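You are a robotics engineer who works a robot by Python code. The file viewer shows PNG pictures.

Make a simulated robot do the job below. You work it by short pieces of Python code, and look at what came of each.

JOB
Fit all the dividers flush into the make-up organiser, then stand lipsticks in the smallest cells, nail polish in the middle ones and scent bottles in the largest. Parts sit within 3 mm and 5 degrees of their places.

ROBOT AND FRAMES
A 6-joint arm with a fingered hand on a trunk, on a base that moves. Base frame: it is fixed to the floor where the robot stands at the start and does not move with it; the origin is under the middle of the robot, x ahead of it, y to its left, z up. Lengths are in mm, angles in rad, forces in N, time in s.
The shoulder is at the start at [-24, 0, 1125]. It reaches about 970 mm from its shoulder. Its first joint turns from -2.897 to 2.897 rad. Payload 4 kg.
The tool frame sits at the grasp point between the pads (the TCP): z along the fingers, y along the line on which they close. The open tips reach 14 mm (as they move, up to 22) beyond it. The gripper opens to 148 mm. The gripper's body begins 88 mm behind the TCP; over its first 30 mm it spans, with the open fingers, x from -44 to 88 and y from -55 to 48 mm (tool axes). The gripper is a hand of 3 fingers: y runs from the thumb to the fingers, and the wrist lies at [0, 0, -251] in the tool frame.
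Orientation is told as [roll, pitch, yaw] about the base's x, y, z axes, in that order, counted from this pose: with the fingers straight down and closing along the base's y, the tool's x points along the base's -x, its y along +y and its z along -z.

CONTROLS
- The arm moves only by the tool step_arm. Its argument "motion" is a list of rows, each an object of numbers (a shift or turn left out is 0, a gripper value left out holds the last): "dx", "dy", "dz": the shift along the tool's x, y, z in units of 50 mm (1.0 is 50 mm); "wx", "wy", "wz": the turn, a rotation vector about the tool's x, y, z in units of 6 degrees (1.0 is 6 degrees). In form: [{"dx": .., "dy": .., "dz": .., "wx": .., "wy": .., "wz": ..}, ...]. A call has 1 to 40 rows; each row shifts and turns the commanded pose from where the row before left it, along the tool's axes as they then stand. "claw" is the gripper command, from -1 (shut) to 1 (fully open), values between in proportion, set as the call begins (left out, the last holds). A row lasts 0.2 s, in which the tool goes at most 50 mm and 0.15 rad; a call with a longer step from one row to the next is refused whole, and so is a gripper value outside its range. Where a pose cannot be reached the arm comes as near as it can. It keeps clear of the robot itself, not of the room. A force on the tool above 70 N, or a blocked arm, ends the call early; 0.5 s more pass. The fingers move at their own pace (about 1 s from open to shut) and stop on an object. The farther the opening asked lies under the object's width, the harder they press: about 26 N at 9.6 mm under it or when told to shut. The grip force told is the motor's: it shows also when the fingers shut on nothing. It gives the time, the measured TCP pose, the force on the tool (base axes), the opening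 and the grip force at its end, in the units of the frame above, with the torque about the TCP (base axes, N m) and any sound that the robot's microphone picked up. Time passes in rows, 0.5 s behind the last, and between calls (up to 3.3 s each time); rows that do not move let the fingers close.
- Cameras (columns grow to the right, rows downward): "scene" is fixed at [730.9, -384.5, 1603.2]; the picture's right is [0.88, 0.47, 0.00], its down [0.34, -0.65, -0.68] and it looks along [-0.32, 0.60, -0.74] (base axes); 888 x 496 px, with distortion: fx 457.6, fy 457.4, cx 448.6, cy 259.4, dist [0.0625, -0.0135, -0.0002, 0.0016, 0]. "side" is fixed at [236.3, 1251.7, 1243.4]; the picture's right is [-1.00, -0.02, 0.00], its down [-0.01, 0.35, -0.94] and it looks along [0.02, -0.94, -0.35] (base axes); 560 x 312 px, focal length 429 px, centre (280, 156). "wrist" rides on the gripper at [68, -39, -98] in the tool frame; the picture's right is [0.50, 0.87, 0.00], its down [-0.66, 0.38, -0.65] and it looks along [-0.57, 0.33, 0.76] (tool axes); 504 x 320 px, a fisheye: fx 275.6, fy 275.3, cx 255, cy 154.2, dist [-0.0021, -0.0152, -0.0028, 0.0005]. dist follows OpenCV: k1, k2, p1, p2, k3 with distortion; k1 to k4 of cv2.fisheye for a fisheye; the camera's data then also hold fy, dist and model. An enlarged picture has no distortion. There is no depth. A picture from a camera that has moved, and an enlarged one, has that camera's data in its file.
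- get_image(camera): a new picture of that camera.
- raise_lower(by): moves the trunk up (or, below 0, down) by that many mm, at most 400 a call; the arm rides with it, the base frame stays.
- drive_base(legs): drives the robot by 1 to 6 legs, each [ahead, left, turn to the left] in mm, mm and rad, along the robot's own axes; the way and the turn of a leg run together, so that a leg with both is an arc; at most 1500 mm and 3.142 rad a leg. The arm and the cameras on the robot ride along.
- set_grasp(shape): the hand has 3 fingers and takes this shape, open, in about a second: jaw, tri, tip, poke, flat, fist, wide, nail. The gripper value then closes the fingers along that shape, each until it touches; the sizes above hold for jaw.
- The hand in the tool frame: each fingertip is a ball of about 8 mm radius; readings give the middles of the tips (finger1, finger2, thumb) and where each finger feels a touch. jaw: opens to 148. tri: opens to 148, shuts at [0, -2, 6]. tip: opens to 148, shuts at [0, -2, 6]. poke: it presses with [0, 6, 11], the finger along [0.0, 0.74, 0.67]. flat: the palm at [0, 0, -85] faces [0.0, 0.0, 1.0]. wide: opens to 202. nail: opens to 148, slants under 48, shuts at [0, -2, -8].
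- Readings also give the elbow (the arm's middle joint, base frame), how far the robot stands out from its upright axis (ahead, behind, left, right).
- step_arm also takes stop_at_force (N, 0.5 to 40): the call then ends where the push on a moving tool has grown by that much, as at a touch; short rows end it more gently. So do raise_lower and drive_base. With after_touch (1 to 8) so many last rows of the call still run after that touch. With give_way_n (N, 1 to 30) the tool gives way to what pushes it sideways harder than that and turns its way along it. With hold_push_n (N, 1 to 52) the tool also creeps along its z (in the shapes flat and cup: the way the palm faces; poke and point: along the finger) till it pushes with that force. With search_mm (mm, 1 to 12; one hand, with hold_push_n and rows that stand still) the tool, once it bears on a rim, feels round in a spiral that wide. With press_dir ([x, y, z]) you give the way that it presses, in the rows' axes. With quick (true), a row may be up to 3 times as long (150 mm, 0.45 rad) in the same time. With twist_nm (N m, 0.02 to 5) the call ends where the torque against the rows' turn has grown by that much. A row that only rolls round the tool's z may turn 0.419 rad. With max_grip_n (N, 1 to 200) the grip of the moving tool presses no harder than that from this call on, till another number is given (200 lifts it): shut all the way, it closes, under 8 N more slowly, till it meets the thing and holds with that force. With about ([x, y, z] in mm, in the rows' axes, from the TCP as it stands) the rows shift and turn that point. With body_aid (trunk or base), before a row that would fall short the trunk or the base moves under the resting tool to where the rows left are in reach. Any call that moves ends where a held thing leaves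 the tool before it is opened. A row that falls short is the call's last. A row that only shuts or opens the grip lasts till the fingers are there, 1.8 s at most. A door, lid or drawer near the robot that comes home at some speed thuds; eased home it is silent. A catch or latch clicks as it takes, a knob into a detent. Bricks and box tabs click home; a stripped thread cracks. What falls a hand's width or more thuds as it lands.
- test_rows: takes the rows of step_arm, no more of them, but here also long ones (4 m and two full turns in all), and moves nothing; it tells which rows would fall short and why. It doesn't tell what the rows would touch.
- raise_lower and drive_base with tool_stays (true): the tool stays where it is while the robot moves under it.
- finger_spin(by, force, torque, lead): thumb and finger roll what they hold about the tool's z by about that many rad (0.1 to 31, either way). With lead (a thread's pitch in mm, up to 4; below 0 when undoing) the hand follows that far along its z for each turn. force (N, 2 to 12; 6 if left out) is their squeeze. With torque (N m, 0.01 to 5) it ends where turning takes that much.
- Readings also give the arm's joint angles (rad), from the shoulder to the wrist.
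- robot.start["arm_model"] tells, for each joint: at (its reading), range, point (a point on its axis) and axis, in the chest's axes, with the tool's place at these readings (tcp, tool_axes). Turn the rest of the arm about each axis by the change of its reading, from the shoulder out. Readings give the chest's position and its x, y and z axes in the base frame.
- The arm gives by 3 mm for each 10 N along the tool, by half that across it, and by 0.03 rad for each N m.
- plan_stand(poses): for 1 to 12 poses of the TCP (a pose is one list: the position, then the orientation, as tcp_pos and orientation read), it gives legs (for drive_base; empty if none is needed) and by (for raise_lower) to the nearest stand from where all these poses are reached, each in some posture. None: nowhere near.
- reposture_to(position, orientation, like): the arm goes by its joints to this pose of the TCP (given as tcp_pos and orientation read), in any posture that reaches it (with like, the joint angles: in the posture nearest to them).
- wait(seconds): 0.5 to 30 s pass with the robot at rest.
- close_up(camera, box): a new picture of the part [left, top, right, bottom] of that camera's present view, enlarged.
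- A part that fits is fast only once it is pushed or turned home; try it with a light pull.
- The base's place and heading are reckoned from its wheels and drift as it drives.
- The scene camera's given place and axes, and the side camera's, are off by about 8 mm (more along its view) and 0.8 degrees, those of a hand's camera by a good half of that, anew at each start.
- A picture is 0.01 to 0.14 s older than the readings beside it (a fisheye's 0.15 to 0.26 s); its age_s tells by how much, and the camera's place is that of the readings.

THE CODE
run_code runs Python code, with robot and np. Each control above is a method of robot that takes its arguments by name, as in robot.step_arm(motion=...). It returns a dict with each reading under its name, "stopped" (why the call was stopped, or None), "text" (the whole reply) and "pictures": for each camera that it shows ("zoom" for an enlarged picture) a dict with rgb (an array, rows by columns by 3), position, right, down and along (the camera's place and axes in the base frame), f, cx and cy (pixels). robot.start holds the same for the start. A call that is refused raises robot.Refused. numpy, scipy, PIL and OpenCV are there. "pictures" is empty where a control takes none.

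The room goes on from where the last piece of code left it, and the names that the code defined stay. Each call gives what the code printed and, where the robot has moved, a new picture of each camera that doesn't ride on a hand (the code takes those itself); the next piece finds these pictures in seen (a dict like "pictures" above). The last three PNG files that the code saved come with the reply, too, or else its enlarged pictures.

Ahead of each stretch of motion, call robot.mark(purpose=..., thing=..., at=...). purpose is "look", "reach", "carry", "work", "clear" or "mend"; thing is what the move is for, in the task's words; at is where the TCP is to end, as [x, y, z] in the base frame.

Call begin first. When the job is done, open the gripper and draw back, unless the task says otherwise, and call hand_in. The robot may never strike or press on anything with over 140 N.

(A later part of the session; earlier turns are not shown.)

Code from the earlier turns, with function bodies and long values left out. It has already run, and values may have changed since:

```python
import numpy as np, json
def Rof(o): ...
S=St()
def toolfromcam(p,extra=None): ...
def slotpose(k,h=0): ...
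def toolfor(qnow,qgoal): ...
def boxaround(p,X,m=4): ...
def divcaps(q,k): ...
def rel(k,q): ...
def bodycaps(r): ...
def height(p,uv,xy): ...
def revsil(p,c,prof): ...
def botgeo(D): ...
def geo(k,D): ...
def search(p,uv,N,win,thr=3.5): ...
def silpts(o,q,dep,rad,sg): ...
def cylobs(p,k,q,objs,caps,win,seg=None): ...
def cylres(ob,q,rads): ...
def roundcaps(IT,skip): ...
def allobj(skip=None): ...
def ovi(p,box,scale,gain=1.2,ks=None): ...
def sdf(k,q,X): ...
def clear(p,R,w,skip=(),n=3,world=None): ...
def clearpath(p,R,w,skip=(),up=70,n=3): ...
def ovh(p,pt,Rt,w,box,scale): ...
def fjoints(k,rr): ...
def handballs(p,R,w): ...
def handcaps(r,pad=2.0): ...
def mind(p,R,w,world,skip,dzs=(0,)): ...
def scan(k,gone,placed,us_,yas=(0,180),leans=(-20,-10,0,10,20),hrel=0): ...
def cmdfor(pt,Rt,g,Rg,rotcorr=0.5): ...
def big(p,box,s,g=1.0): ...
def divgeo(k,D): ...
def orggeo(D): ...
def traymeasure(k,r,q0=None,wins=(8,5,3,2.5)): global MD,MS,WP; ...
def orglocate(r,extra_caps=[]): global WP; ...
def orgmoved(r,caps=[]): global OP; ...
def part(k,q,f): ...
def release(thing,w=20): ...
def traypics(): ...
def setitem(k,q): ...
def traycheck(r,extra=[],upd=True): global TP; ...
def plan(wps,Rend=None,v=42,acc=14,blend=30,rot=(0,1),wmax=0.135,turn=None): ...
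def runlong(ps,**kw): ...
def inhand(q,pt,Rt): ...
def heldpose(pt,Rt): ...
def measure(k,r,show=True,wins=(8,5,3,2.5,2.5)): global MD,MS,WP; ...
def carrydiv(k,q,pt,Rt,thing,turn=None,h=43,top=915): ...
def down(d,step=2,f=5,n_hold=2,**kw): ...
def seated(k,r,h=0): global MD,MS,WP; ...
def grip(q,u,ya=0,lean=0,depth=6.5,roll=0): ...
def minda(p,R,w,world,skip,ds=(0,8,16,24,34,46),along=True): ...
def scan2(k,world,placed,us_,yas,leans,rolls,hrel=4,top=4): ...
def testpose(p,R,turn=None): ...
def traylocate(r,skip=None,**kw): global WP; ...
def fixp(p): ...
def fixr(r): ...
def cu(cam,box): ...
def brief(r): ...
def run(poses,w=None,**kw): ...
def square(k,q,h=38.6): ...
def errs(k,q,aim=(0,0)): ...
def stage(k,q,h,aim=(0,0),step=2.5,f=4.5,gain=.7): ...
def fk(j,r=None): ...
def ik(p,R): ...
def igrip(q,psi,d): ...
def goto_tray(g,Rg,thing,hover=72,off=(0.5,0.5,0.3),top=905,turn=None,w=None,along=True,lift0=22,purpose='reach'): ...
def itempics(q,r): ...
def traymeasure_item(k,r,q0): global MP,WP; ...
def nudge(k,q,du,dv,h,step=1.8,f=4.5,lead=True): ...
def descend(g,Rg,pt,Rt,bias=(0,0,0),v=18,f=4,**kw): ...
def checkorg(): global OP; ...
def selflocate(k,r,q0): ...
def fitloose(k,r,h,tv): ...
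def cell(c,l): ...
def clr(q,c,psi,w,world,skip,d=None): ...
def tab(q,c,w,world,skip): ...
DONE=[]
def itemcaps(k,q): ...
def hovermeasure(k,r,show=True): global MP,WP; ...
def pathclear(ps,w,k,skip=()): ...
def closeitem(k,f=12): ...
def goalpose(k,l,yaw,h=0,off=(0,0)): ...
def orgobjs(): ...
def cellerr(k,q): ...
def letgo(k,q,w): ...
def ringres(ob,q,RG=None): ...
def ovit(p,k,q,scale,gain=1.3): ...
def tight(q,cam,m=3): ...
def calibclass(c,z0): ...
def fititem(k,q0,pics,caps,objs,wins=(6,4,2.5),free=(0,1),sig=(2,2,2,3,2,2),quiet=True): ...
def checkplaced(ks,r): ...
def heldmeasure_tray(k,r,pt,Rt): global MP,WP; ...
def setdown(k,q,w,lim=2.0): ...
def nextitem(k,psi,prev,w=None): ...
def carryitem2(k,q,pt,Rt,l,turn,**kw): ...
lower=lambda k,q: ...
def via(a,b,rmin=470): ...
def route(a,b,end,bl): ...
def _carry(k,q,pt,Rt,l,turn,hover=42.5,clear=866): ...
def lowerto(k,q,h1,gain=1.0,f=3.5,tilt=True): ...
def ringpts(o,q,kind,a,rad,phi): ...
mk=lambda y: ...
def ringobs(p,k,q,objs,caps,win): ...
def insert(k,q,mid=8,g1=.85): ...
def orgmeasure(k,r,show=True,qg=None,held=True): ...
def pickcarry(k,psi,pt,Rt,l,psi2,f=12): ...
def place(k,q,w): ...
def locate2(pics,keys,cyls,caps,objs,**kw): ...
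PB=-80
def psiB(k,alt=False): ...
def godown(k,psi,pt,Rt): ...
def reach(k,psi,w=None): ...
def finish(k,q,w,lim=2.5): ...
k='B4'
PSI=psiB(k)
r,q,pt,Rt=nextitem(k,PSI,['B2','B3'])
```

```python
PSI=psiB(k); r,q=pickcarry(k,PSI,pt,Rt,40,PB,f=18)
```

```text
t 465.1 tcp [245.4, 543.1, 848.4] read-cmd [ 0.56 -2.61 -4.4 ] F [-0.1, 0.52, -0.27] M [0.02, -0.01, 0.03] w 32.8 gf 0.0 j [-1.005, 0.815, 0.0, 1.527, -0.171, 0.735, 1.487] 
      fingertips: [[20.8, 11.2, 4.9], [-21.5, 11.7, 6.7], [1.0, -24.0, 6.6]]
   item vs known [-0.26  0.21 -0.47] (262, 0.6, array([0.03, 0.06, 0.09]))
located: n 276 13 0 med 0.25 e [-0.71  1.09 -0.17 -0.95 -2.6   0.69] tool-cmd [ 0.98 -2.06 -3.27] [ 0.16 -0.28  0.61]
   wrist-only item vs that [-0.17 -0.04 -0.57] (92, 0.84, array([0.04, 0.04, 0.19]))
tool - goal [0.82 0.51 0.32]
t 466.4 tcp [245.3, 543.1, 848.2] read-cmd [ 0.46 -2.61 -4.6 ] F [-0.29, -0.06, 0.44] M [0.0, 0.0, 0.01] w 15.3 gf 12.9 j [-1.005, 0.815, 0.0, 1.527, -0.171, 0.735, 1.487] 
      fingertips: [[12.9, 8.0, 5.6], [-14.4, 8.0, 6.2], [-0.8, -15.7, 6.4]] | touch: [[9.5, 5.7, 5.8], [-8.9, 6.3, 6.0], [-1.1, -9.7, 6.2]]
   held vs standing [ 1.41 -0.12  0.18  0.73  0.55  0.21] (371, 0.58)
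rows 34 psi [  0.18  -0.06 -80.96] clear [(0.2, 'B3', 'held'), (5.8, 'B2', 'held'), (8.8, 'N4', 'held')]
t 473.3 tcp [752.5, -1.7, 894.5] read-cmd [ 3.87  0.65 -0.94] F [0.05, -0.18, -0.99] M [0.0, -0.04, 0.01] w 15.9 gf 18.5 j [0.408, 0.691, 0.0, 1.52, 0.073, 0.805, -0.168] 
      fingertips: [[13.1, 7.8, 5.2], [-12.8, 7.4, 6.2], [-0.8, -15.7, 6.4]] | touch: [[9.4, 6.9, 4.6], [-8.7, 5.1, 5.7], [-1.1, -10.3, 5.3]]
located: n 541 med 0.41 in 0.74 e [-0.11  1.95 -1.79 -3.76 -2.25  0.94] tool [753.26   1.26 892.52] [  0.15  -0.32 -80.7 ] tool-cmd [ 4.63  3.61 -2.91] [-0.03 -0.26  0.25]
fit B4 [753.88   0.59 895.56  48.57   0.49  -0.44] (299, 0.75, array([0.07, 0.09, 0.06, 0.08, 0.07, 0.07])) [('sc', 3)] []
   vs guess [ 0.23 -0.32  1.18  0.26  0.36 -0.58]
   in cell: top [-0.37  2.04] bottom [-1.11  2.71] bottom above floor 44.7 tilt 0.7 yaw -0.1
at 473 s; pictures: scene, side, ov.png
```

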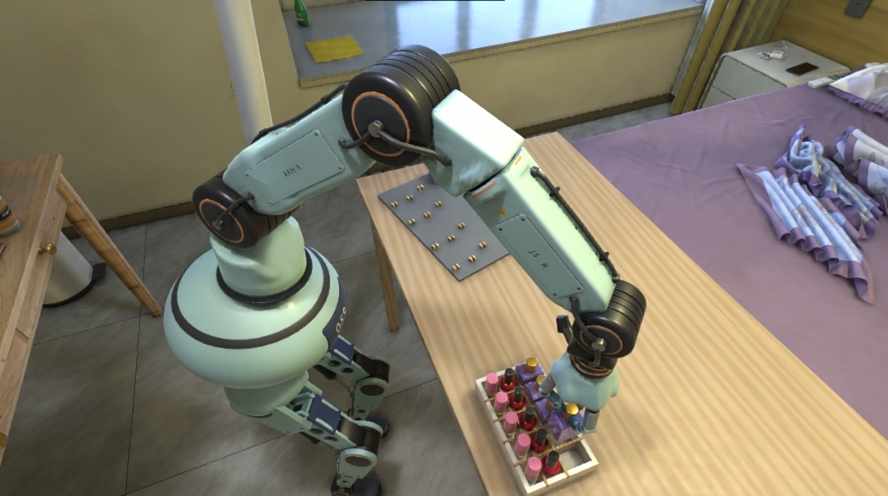

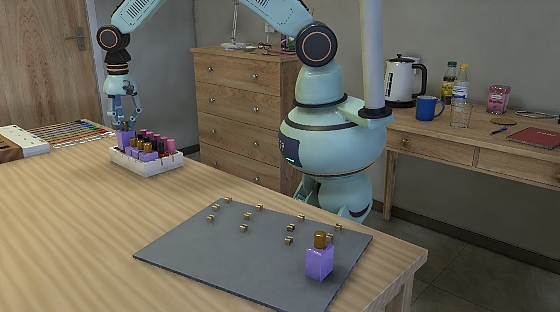

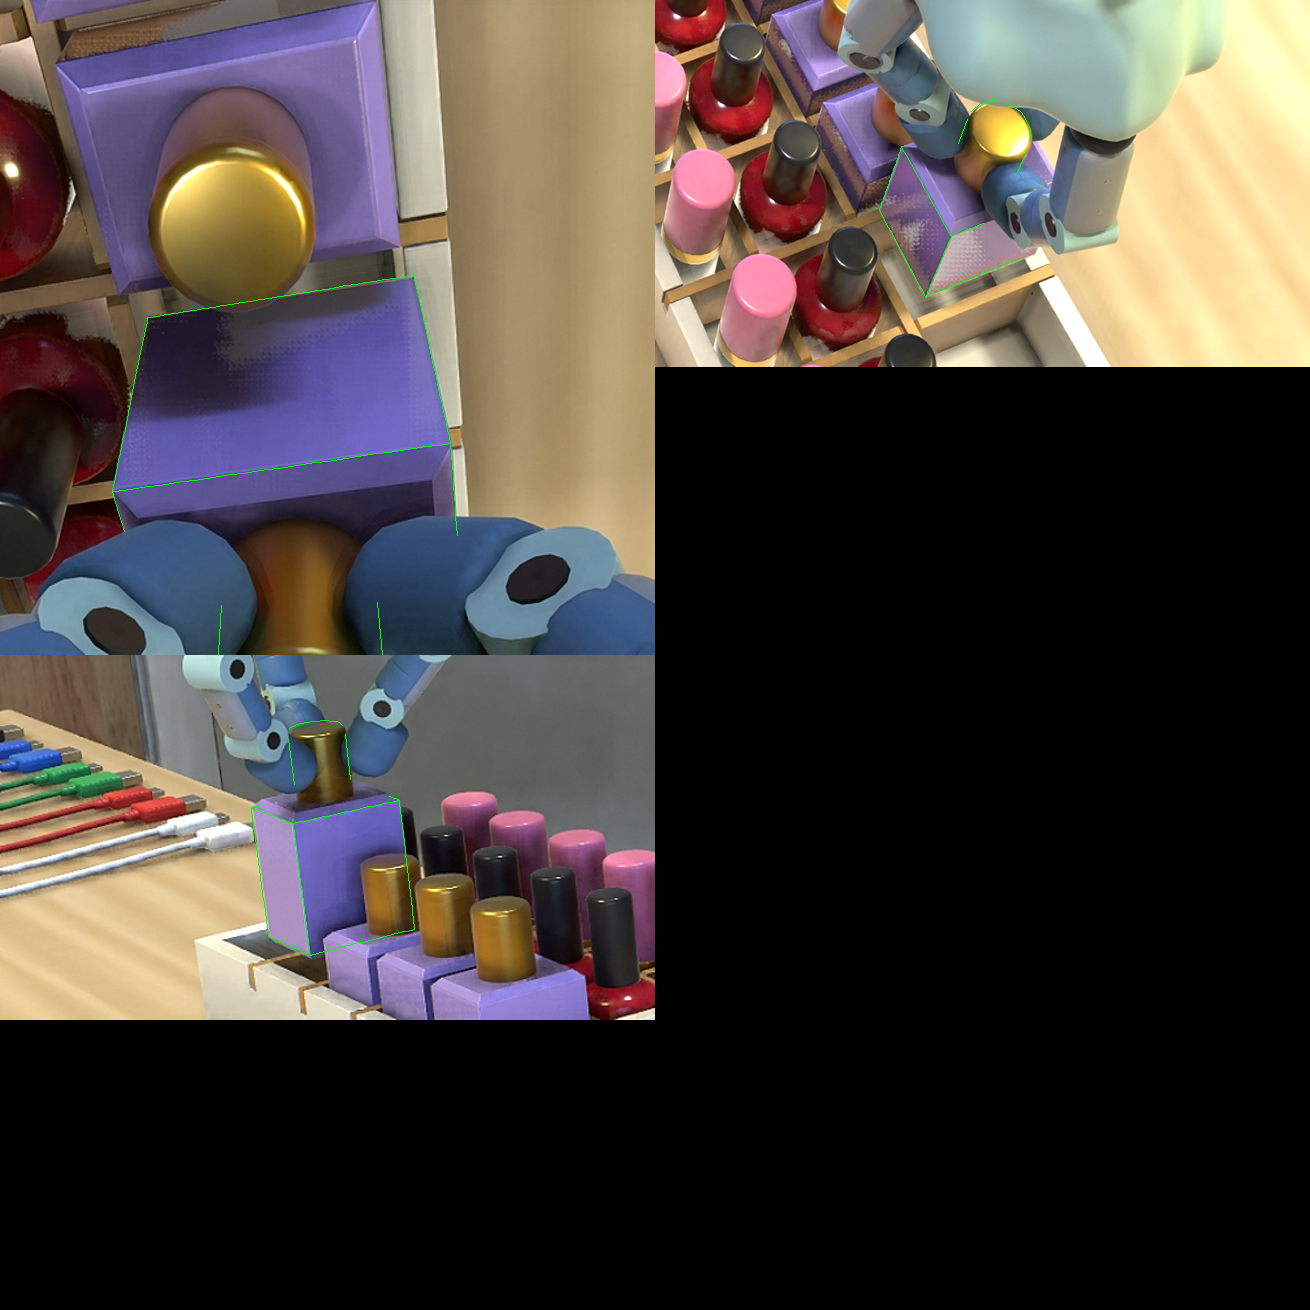

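```python
r=place(k,q,32)
```

```text
t 474.5 tcp [751.3, -2.5, 887.1] read-cmd [ 3.57  1.37 -2.  ] F [0.18, -0.31, -1.25] M [0.05, -0.01, 0.02] w 15.9 gf 17.8 j [0.408, 0.696, 0.0, 1.531, 0.063, 0.784, -0.173] 
      fingertips: [[13.1, 7.8, 5.2], [-12.8, 7.4, 6.2], [-0.8, -15.7, 6.4]] | touch: [[9.0, 5.1, 5.5], [-8.7, 5.2, 6.4], [-1.3, -10.0, 5.5]]
located: n 522 med 0.34 in 0.81 e [-1.2   0.91 -0.73 -5.8  -4.7   0.66] tool [752.31  -1.52 886.28] [  0.35  -0.91 -80.18] tool-cmd [ 4.58  2.35 -2.82] [ 0.19 -0.19  0.67]
fit B4 [752.65  -2.17 889.32  48.66  -0.36  -0.26] (298, 0.6, array([0.08, 0.09, 0.09, 0.11, 0.07, 0.09])) [] []
   vs guess [-0.27 -0.01 -0.01 -0.43 -0.27 -0.04]
   in cell: top [ 0.53 -0.84] bottom [ 1.06 -0.45] bottom above floor 38.4 tilt 0.4 yaw -0.0
t 477.6 tcp [752.4, -0.6, 847.4] read-cmd [ 4.97  2.65 -2.68] F [-0.32, 0.31, 0.33] M [0.01, 0.0, 0.03] w 15.3 gf 17.9 j [0.401, 0.766, 0.0, 1.527, 0.066, 0.719, -0.169] 
      fingertips: [[13.1, 7.8, 5.2], [-12.8, 7.4, 6.2], [0.0, -14.8, 5.3]] | touch: [[8.8, 6.1, 5.3], [-9.5, 5.7, 5.4], [-0.5, -9.0, 6.1]]
located: n 507 med 0.33 in 0.83 e [-1.81  1.3  -1.99 -4.6  -3.32  0.95] tool [752.64   0.47 848.  ] [  0.39  -0.88 -80.23] tool-cmd [ 5.2   3.71 -2.08] [ 0.24 -0.17  0.62]
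fit B4 [753.42  -0.47 850.93  48.78   0.88  -0.56] (116, 0.84, array([0.11, 0.15, 0.09, 0.26, 0.2 , 0.12])) [] []
   vs guess [ 0.45 -0.28 -0.11  0.17  1.25 -0.26]
   in cell: top [-0.02  0.95] bottom [-1.34  1.79] bottom above floor 0.0 tilt 1.0 yaw 0.1
room to open [(11.3, 'B3', 'th.0'), (12.8, 'N3', 'th.0')]
t 478.6 tcp [751.3, -0.8, 847.8] read-cmd [ 3.87  2.45 -2.28] F [-0.05, 0.02, 0.86] M [-0.03, 0.0, 0.02] w 32.6 gf 0.1 j [0.401, 0.768, 0.0, 1.527, 0.066, 0.717, -0.169] 
      fingertips: [[20.8, 11.2, 5.7], [-21.3, 12.5, 5.6], [0.0, -24.3, 6.1]]
at 479 s; pictures: scene, side, 1794_zoom.png, 1795_zoom.png, 1796_zoom.png
```

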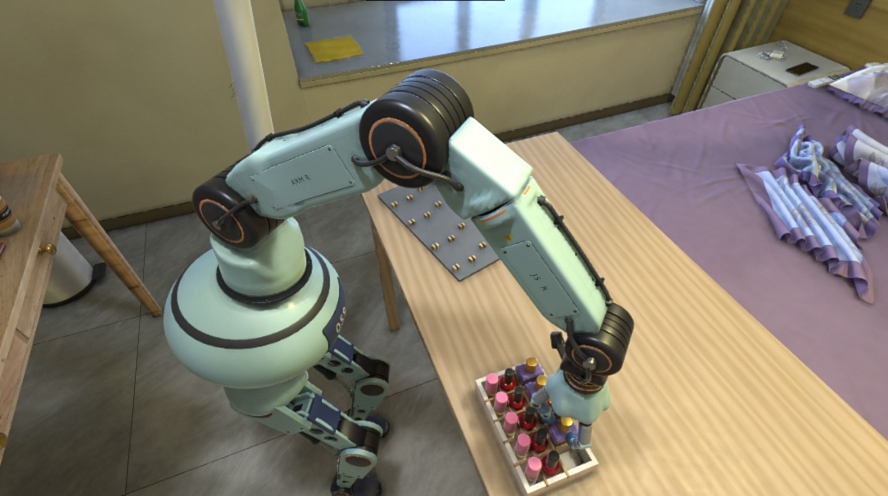

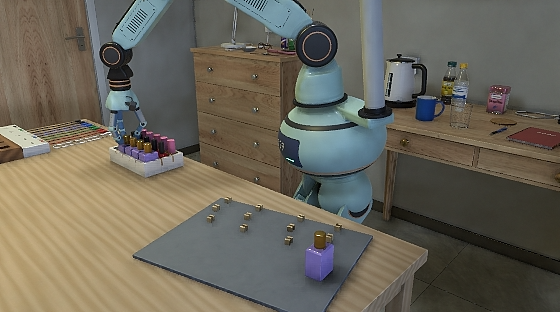

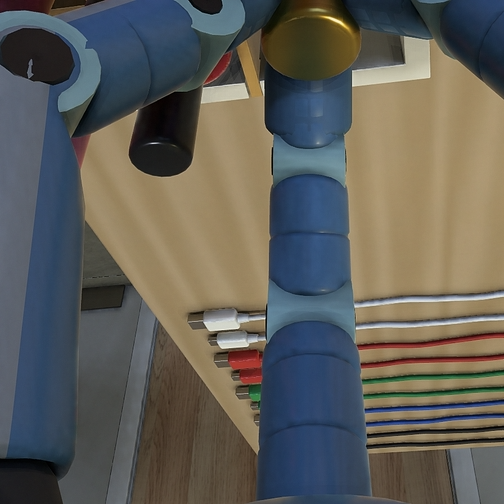

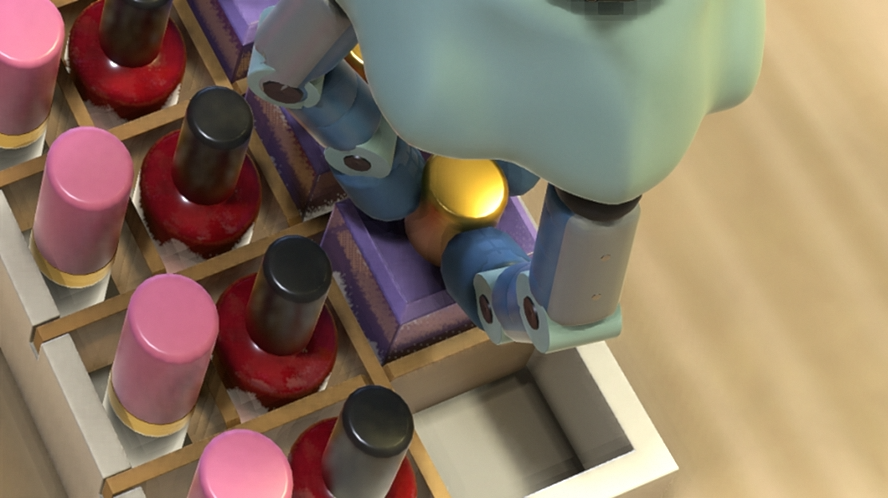

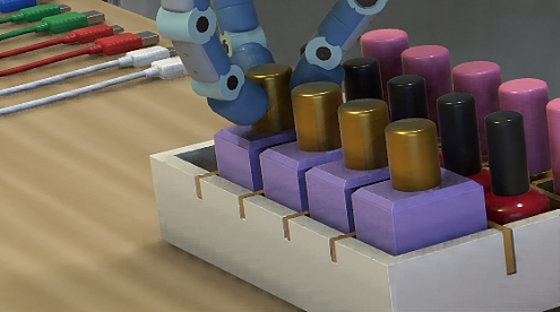

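```python
k='B5';PSI=psiB(k);print(PSI,psiB(k,alt=True))
TIGHT=True
r,q,pt,Rt=nextitem(k,PSI,['B3','B4'])
```

```text
-72.98254886616672 107.01745113383328
rows 33 clear [(2.4, 'B4', 'f1.0'), (19.3, 'B5', 'f2.0'), (31.0, 'B3', 'th.0')] min radius 480.0
t 485.3 tcp [188.5, 573.4, 881.1] read-cmd [ 1.31 -1.62 -2.4 ] F [-0.01, 0.08, -0.11] M [-0.03, 0.01, 0.0] w 32.7 gf 0.1 j [-1.11, 0.829, 0.0, 1.405, -0.152, 0.853, 1.353] 
      fingertips: [[20.8, 11.2, 5.7], [-21.3, 12.5, 5.6], [0.0, -24.3, 6.1]]
B3 in cell [-1.65  0.53] (162, 0.72, array([0.03, 0.04, 0.12])) yaw 0.2
B4 in cell [-0.49  1.28] (172, 0.8, array([0.02, 0.04, 0.09])) yaw -0.3
   item vs known [-0.05 -0.02  0.1 ] (320, 0.72, array([0.03, 0.06, 0.09]))
located: n 173 12 0 med 0.08 e [-0.91 -0.48 -1.27 -1.1  -4.24 -0.24] tool-cmd [ 1.04 -0.75 -3.05] [-0.24 -0.05  0.26]
   wrist-only item vs that [0.   0.   0.03] (126, 0.96, array([0.02, 0.02, 0.09]))
at 485 s; pictures: scene, side, ov.png
```

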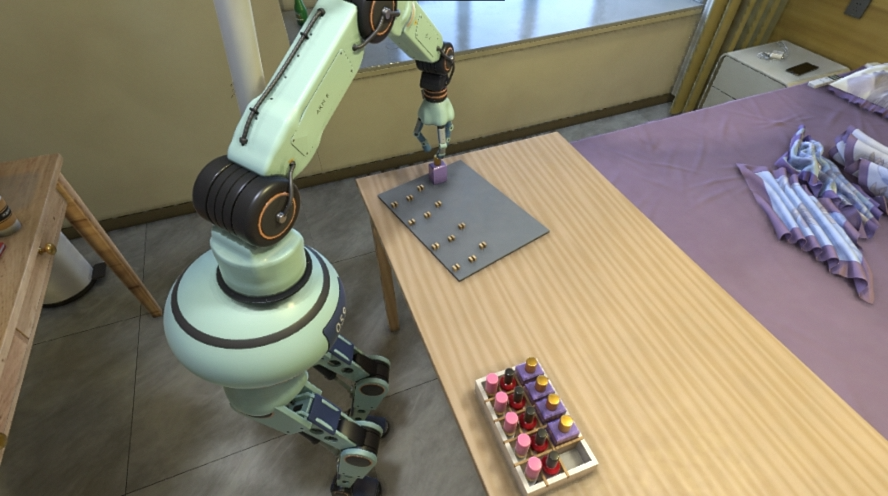

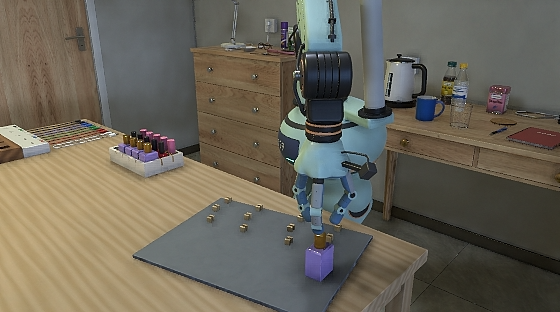

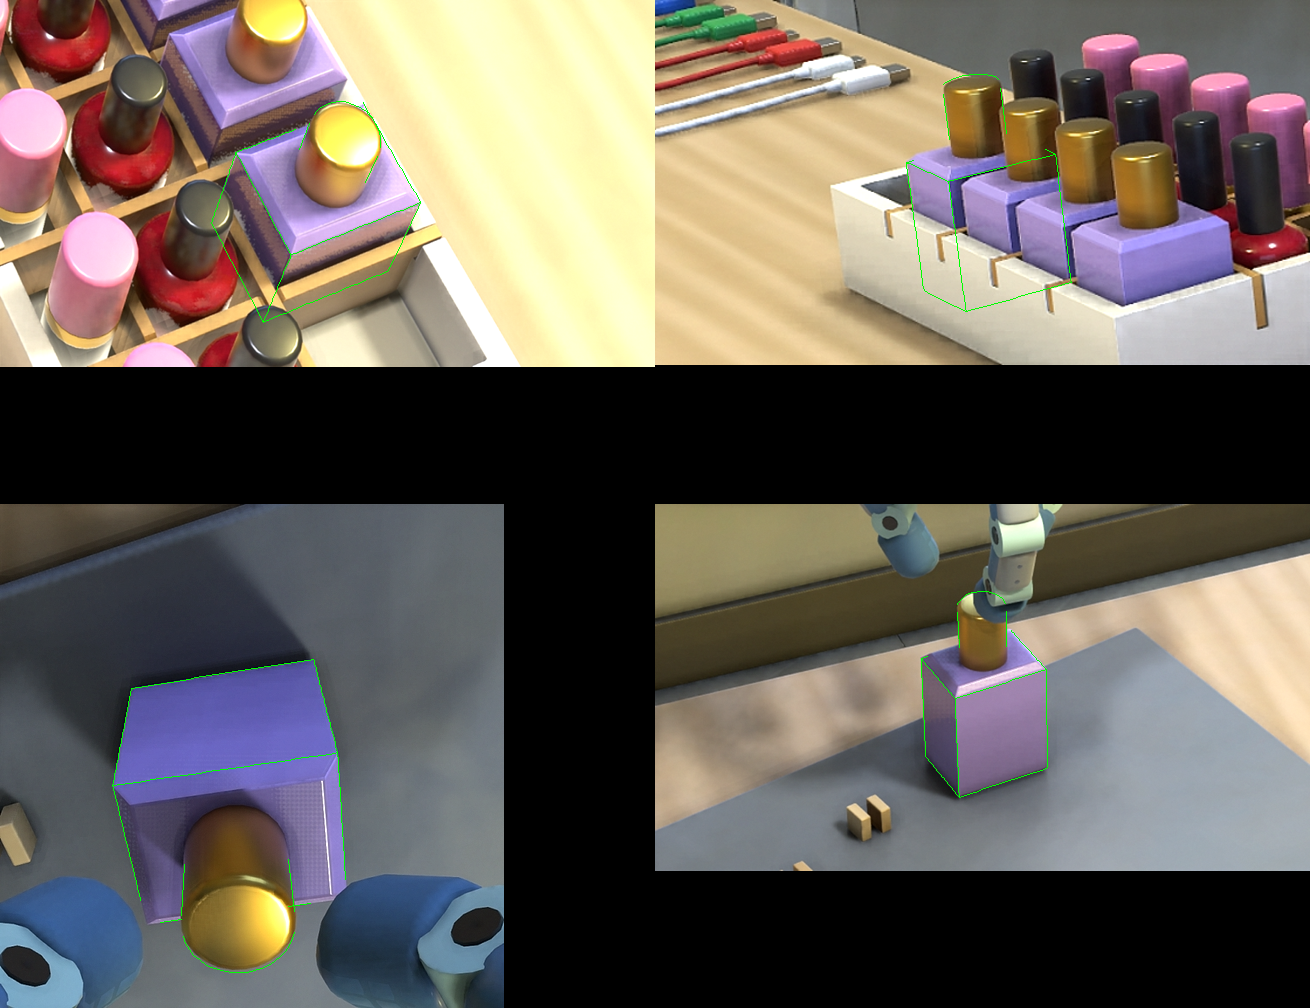

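```python
PSI=psiB(k); r,q=pickcarry(k,PSI,pt,Rt,80,PB,f=18)
```

```text
t 486.6 tcp [188.4, 574.8, 850.5] read-cmd [ 0.79 -2.15 -1.75] F [0.51, 0.16, 0.14] M [-0.01, 0.01, 0.04] w 32.7 gf 0.1 j [-1.108, 0.885, 0.0, 1.4, -0.171, 0.801, 1.37] 
      fingertips: [[20.8, 11.2, 5.7], [-21.3, 12.5, 5.6], [0.0, -24.3, 6.1]]
   item vs known [-0.06  0.24 -0.21] (288, 0.77, array([0.03, 0.06, 0.09]))
located: n 152 0 0 med 0.06 e [-1.64  1.53 -0.56 -1.18 -5.24 -4.18] tool-cmd [-0.44 -0.81 -3.17] [ 0.15 -0.04  0.06]
   wrist-only item vs that [ 0. -0. -0.] (92, 0.95, array([0.02, 0.02, 0.1 ]))
tool - goal [-1.42 -0.3  -0.12]
t 488.0 tcp [188.5, 574.8, 850.2] read-cmd [ 0.89 -2.15 -2.05] F [0.1, -0.06, 0.22] M [-0.01, 0.01, 0.0] w 17.1 gf 13.0 j [-1.108, 0.885, 0.0, 1.4, -0.171, 0.799, 1.37] 
      fingertips: [[15.3, 8.7, 5.2], [-12.7, 7.2, 6.2], [-0.4, -15.2, 4.8]] | touch: [[10.4, 5.6, 4.6], [-8.7, 4.8, 5.2], [0.6, -8.6, 4.6]]
   held vs standing [-0.24  0.47  0.49 -1.77  0.41  0.11] (374, 0.63)
rows 37 psi [  0.29  -0.1  -78.15] clear [(-0.3, 'B4', 'held'), (4.4, 'B3', 'held'), (8.6, 'N5', 'held')]
t 495.7 tcp [783.0, -26.7, 894.7] read-cmd [4.69 2.81 0.01] F [0.0, -0.22, -1.46] M [0.03, -0.02, -0.03] w 17.2 gf 18.0 j [0.456, 0.757, 0.0, 1.384, 0.077, 0.874, -0.271] 
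      fingertips: [[13.3, 7.7, 4.2], [-12.7, 7.2, 6.2], [0.2, -14.1, 5.4]] | touch: [[10.6, 6.0, 5.4], [-8.9, 5.3, 6.6], [0.9, -8.1, 5.1]]
located: n 542 med 0.45 in 0.83 e [ 0.32  2.02 -0.93 -7.18  0.24 -0.75] tool [783.46 -25.62 893.72] [  0.18  -0.49 -77.47] tool-cmd [ 5.15  3.88 -0.97] [-0.11 -0.39  0.68]
fit B5 [785.24 -24.41 896.77  50.11   1.12   1.74] (302, 0.68, array([0.06, 0.07, 0.06, 0.07, 0.06, 0.07])) [] []
   vs guess [1.04 0.78 0.44 0.82 1.25 1.33]
   in cell: top [-0.31  3.97] bottom [-1.92  1.33] bottom above floor 45.9 tilt 2.1 yaw 1.4
at 496 s; pictures: scene, side, ov.png
```

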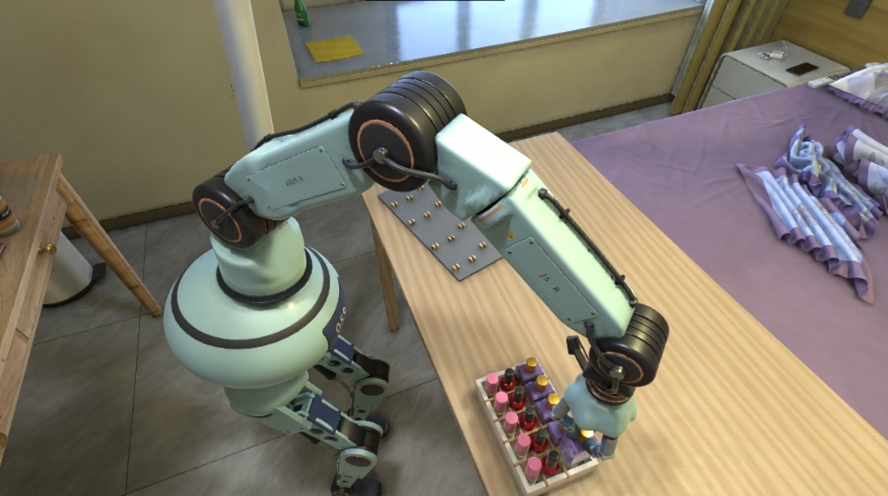

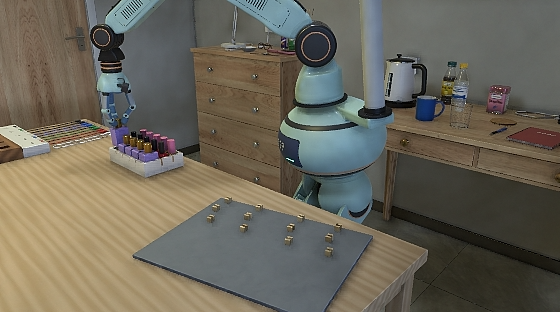

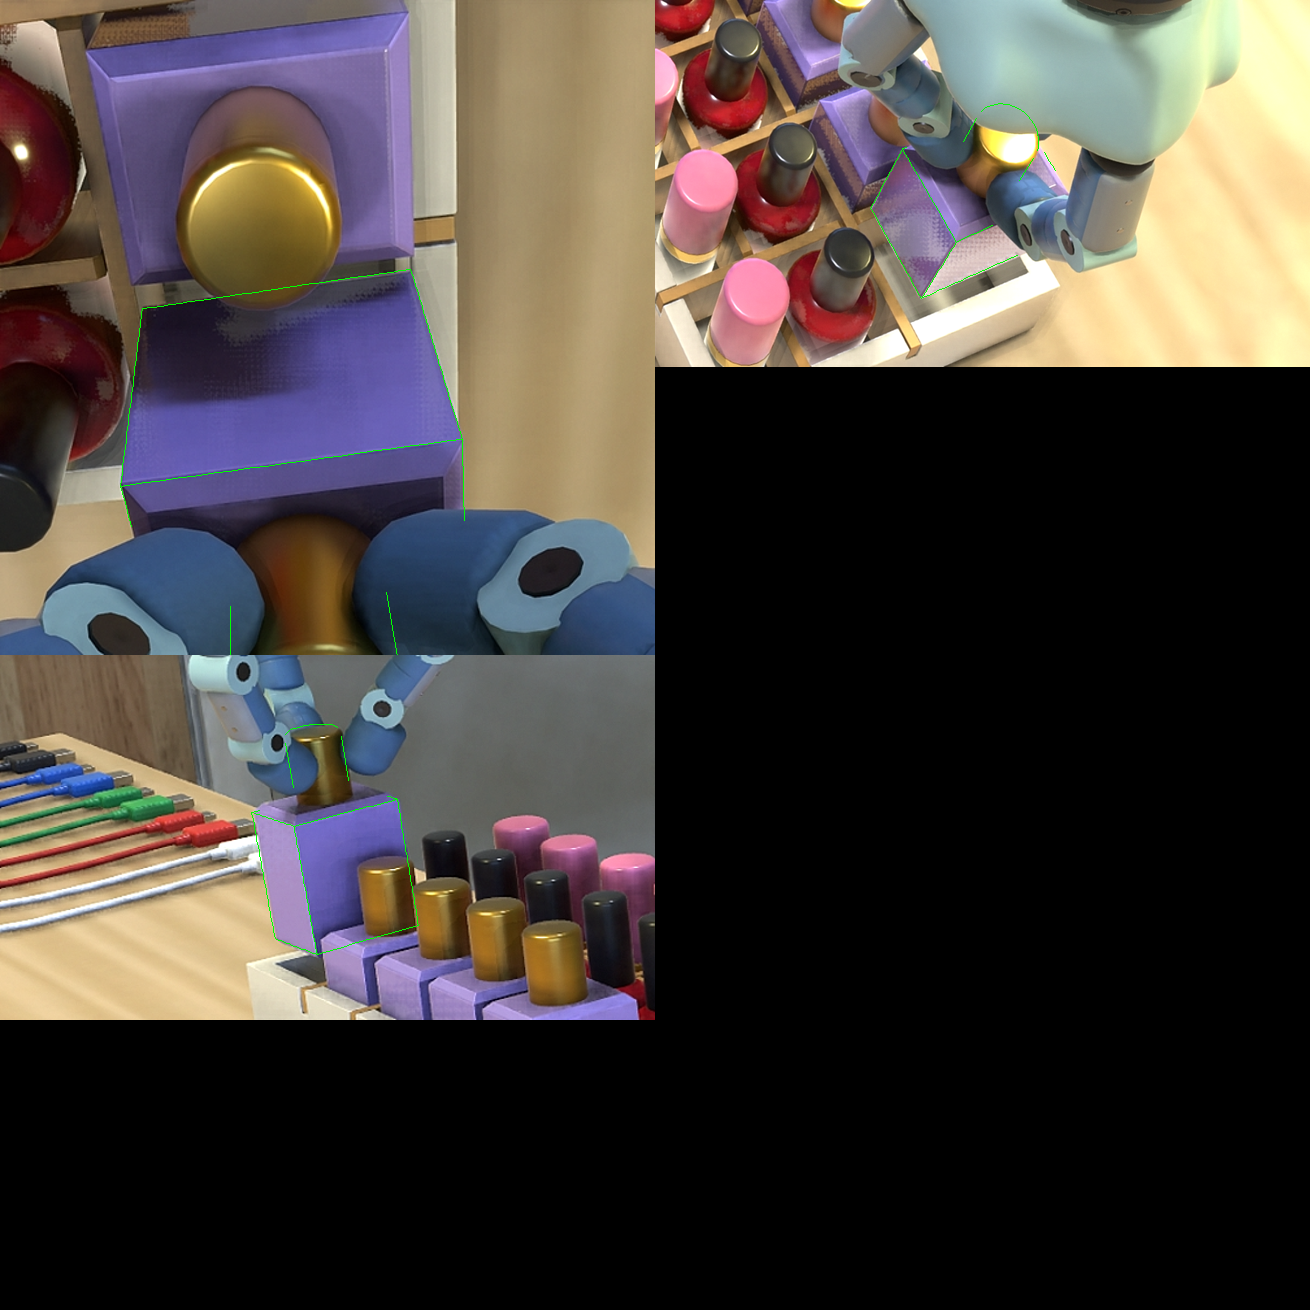

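```python
r=place(k,q,32)
```

```text
t 496.9 tcp [780.8, -29.9, 886.3] read-cmd [ 4.57  2.15 -0.56] F [-0.25, -0.02, -1.27] M [0.04, -0.02, -0.02] w 17.2 gf 18.1 j [0.461, 0.749, 0.0, 1.433, 0.091, 0.803, -0.26] 
      fingertips: [[13.3, 7.7, 4.2], [-12.7, 7.2, 6.2], [0.2, -14.1, 5.4]] | touch: [[9.4, 5.8, 5.1], [-9.0, 5.2, 5.8], [1.0, -9.1, 5.1]]
located: n 526 med 0.41 in 0.76 e [-0.22  1.67 -1.61 -4.74 -1.87  0.26] tool [781.21 -28.48 884.82] [  2.03  -0.41 -79.16] tool-cmd [ 4.98  3.57 -2.04] [-0.32 -0.5   0.42]
fit B5 [783.07 -27.61 887.4   47.64   0.02   0.15] (287, 0.76, array([0.07, 0.08, 0.07, 0.07, 0.07, 0.09])) [] []
   vs guess [ 0.15 -0.26 -0.54 -0.78 -0.04 -0.06]
   in cell: top [0.18 0.14] bottom [ 0.14 -0.09] bottom above floor 36.5 tilt 0.2 yaw -1.0
t 499.7 tcp [780.7, -29.3, 849.3] read-cmd [ 4.47  2.75 -0.46] F [0.07, 0.24, -1.48] M [-0.03, 0.02, -0.02] w 17.2 gf 18.3 j [0.459, 0.812, 0.0, 1.433, 0.096, 0.742, -0.265] 
      fingertips: [[13.3, 7.7, 4.2], [-12.7, 7.2, 6.2], [0.2, -14.1, 5.4]] | touch: [[10.4, 6.5, 5.1], [-9.0, 4.7, 6.3], [1.4, -8.9, 5.0]]
located: n 474 med 0.36 in 0.77 e [-0.92  2.33 -0.73 -6.17 -1.91  0.25] tool [780.97 -29.1  848.36] [  2.07  -0.51 -79.17] tool-cmd [ 4.74  2.95 -1.4 ] [-0.28 -0.6   0.4 ]
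fit B5 [782.7  -28.63 850.93  47.66   0.48  -0.35] (109, 0.82, array([0.12, 0.12, 0.08, 0.26, 0.17, 0.13])) [] []
   vs guess [-0.13 -0.4  -0.01  0.03  0.56 -0.54]
   in cell: top [ 0.57 -0.87] bottom [-0.14 -0.33] bottom above floor 0.0 tilt 0.6 yaw -1.0
room to open [(10.2, 'N5', 'th.0'), (10.7, 'N4', 'th.0')]
t 500.7 tcp [780.7, -29.3, 849.3] read-cmd [ 4.47  2.75 -0.46] F [0.05, 0.0, -0.33] M [-0.02, 0.0, -0.04] w 31.9 gf 0.1 j [0.459, 0.812, 0.0, 1.433, 0.096, 0.742, -0.265] 
      fingertips: [[19.9, 11.4, 5.7], [-21.2, 12.0, 5.5], [0.0, -23.3, 5.6]]
at 501 s; pictures: scene, side, 1845_zoom.png, 1846_zoom.png, 1847_zoom.png
```

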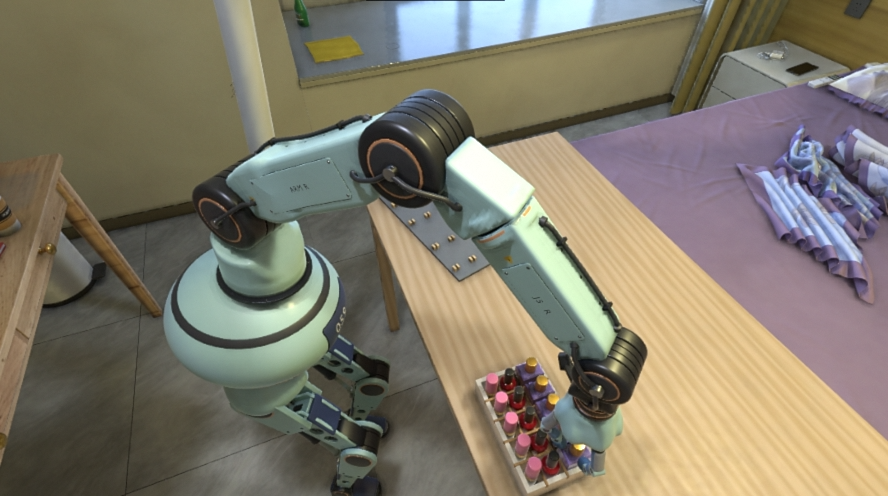

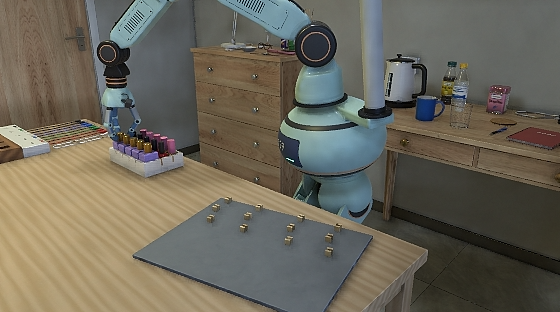

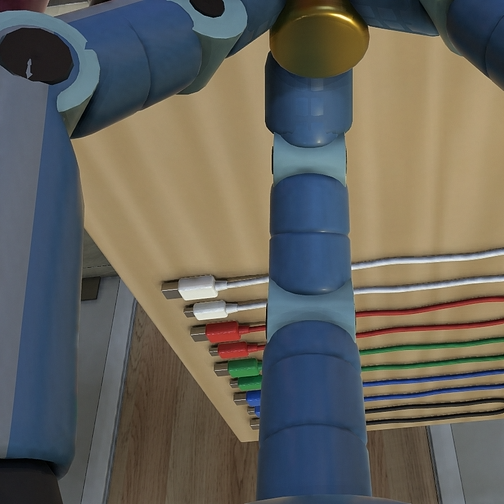

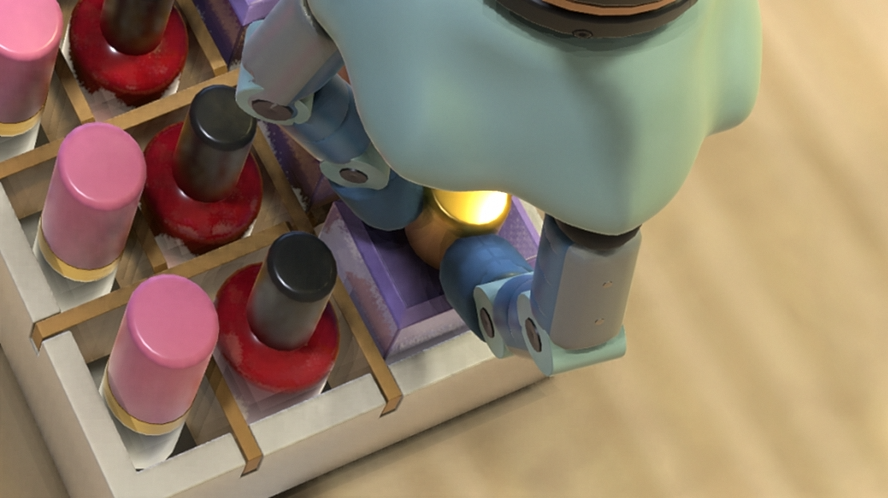

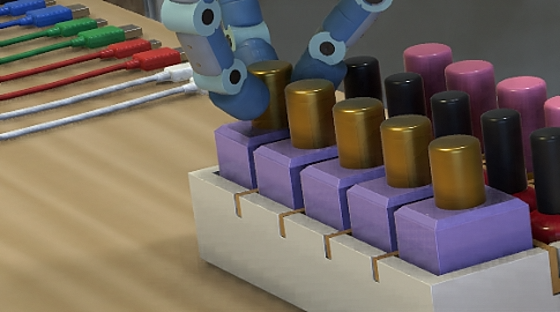

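```python
END=np.array([560.,230.,1010.])
robot.mark(purpose='clear',thing='make-up organiser',at=END.tolist())
ps=plan([S.p+[0,0,75]])
r=runlong(ps); assert not r['stopped']
ps=plan([S.p+[-15,20,45],END],Rend=Rof(np.radians([0,0,-60])))
r=runlong(ps,w=148); assert not r['stopped']
im=checkplaced(DONE,r)
checkorg()
a=cu('scene',[455,345,625,496]); b=cu('side',[95,120,200,185])
```

```text
t 502.2 tcp [780.8, -30.8, 923.8] read-cmd [ 4.57  1.25 -0.96] F [-0.3, 0.5, -0.2] M [-0.02, 0.02, -0.01] w 32.7 gf 0.1 j [0.468, 0.689, 0.0, 1.424, 0.087, 0.871, -0.258] 
      fingertips: [[19.9, 11.4, 5.7], [-21.2, 12.0, 5.5], [0.3, -23.5, 5.3]]
t 505.5 tcp [563.2, 231.2, 1009.8] read-cmd [ 3.2  1.2 -0.2] F [-0.8, 0.3, 0.5] M [-0.03, 0.0, -0.01] w 147.7 gf 0.0 j [-0.15, 0.255, 0.0, 1.901, -0.03, 0.85, 0.082] 
      fingertips: [[70.6, 41.7, 5.7], [-70.8, 41.9, 6.3], [0.6, -81.7, 5.6]]
L1 in cell [0.94 0.01] (160, 0.78, array([0.03, 0.04])) 
L2 in cell [-0.07 -0.  ] (127, 0.76, array([0.03, 0.05])) 
L4 in cell [-0.15 -0.1 ] (121, 0.81, array([0.02, 0.05])) 
L3 in cell [0.76 2.03] (130, 0.8, array([0.02, 0.05])) 
L5 in cell [-0.12  0.88] (125, 0.74, array([0.02, 0.04])) 
N1 in cell [ 1.07 -0.43] (128, 0.7, array([0.04, 0.08])) 
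N2 in cell [ 0.11 -0.41] (119, 0.67, array([0.04, 0.07])) 
N3 in cell [0.75 0.87] (97, 0.63, array([0.04, 0.07])) 
N4 in cell [1.6  0.11] (98, 0.69, array([0.04, 0.06])) 
N5 in cell [0.82 0.27] (100, 0.64, array([0.05, 0.07])) 
B1 in cell [-0.09  0.15] (184, 0.7, array([0.03, 0.05, 0.12])) yaw -0.7
B2 in cell [ 0.2  -0.63] (150, 0.7, array([0.03, 0.05, 0.19])) yaw -0.2
B3 in cell [-1.66  0.52] (158, 0.73, array([0.03, 0.04, 0.12])) yaw 0.2
B4 in cell [-0.49  1.27] (172, 0.75, array([0.03, 0.04, 0.13])) yaw -0.4
B5 in cell [ 0.65 -0.69] (163, 0.66, array([0.02, 0.04, 0.09])) yaw -1.3
fit O [699.91  -0.74 801.09 -41.32  -0.    -0.  ] [('scene', 333, 0.23), ('scene', 463, 0.16), ('side', 677, 0.16)] sd [0.01 0.01 0.02 0.01 0.   0.  ]
   moved by [-0.01  0.02 -0.04  0.01 -0.    0.  ]
S2   in slot frame: centre [0.01 0.15 0.03] angles [-0.28 -1.47  0.12] lower corners [-57.86  -0.49 -35.84] [ 57.72  -1.05 -36.08]
LB   in slot frame: centre [-0.18 -0.28  0.13] angles [ 0.01  0.44 -0.05] lower corners [-97.47  -0.02 -35.94] [ 97.17   0.01 -35.79]
S4   in slot frame: centre [0.01 0.31 0.21] angles [ 0.05 -0.38  0.04] lower corners [-57.8    0.01 -35.75] [ 57.78   0.11 -35.82]
S3   in slot frame: centre [ 0.24  0.21 -0.29] angles [-0.08 -0.19 -0.25] lower corners [-57.39   0.16 -36.55] [ 58.18   0.01 -36.04]
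LA   in slot frame: centre [-0.14 -0.31  0.14] angles [ 0.    0.21 -0.05] lower corners [-97.43  -0.19 -35.94] [ 97.21  -0.17 -35.77]
S1   in slot frame: centre [-0.01 -0.28  0.45] angles [0.3  0.09 0.49] lower corners [-58.1   -0.53 -35.06] [ 57.47   0.08 -36.04]
at 505 s; pictures: scene, side, 1886_zoom.png, 1887_zoom.png, 1888_zoom.png
```

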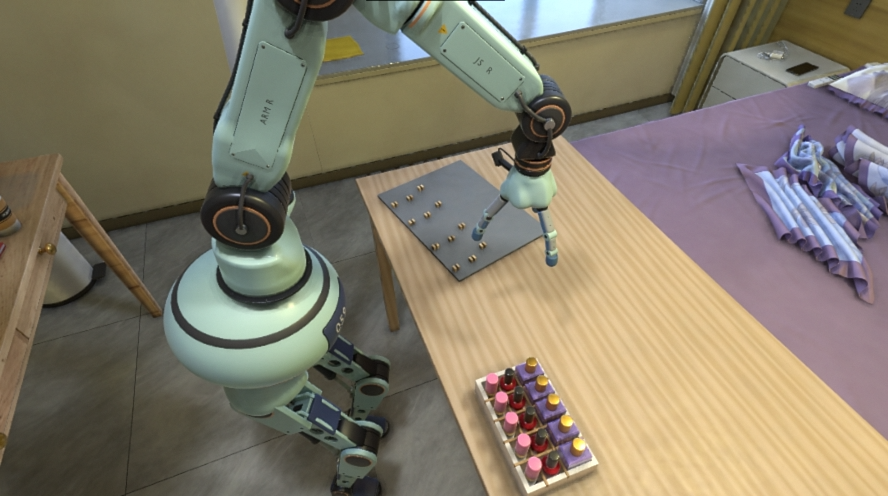

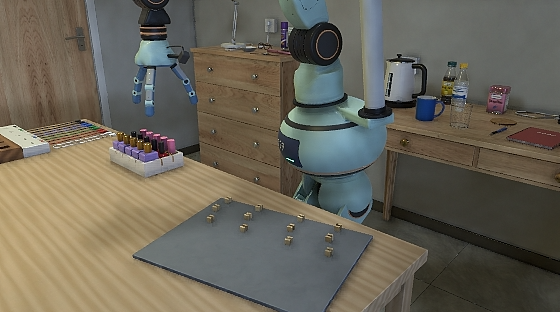

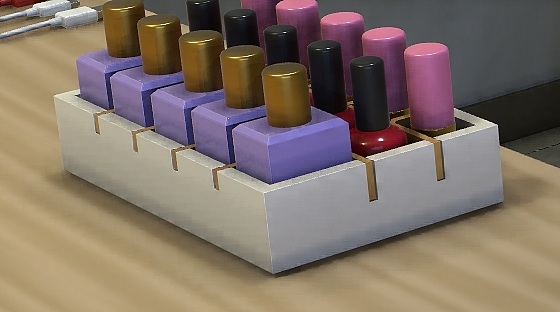

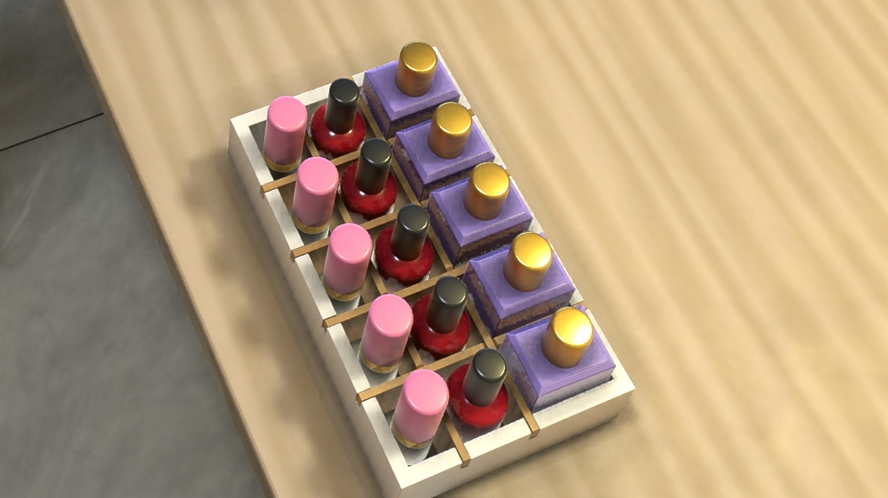

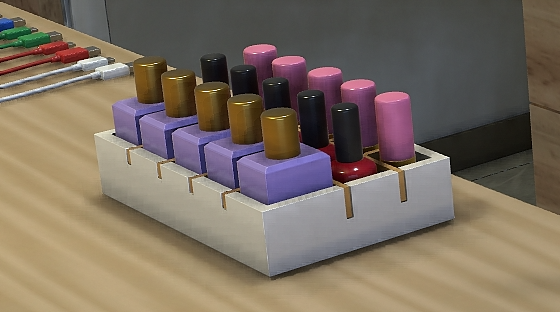

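Request:
hand_in()

```text
Handed in.
```

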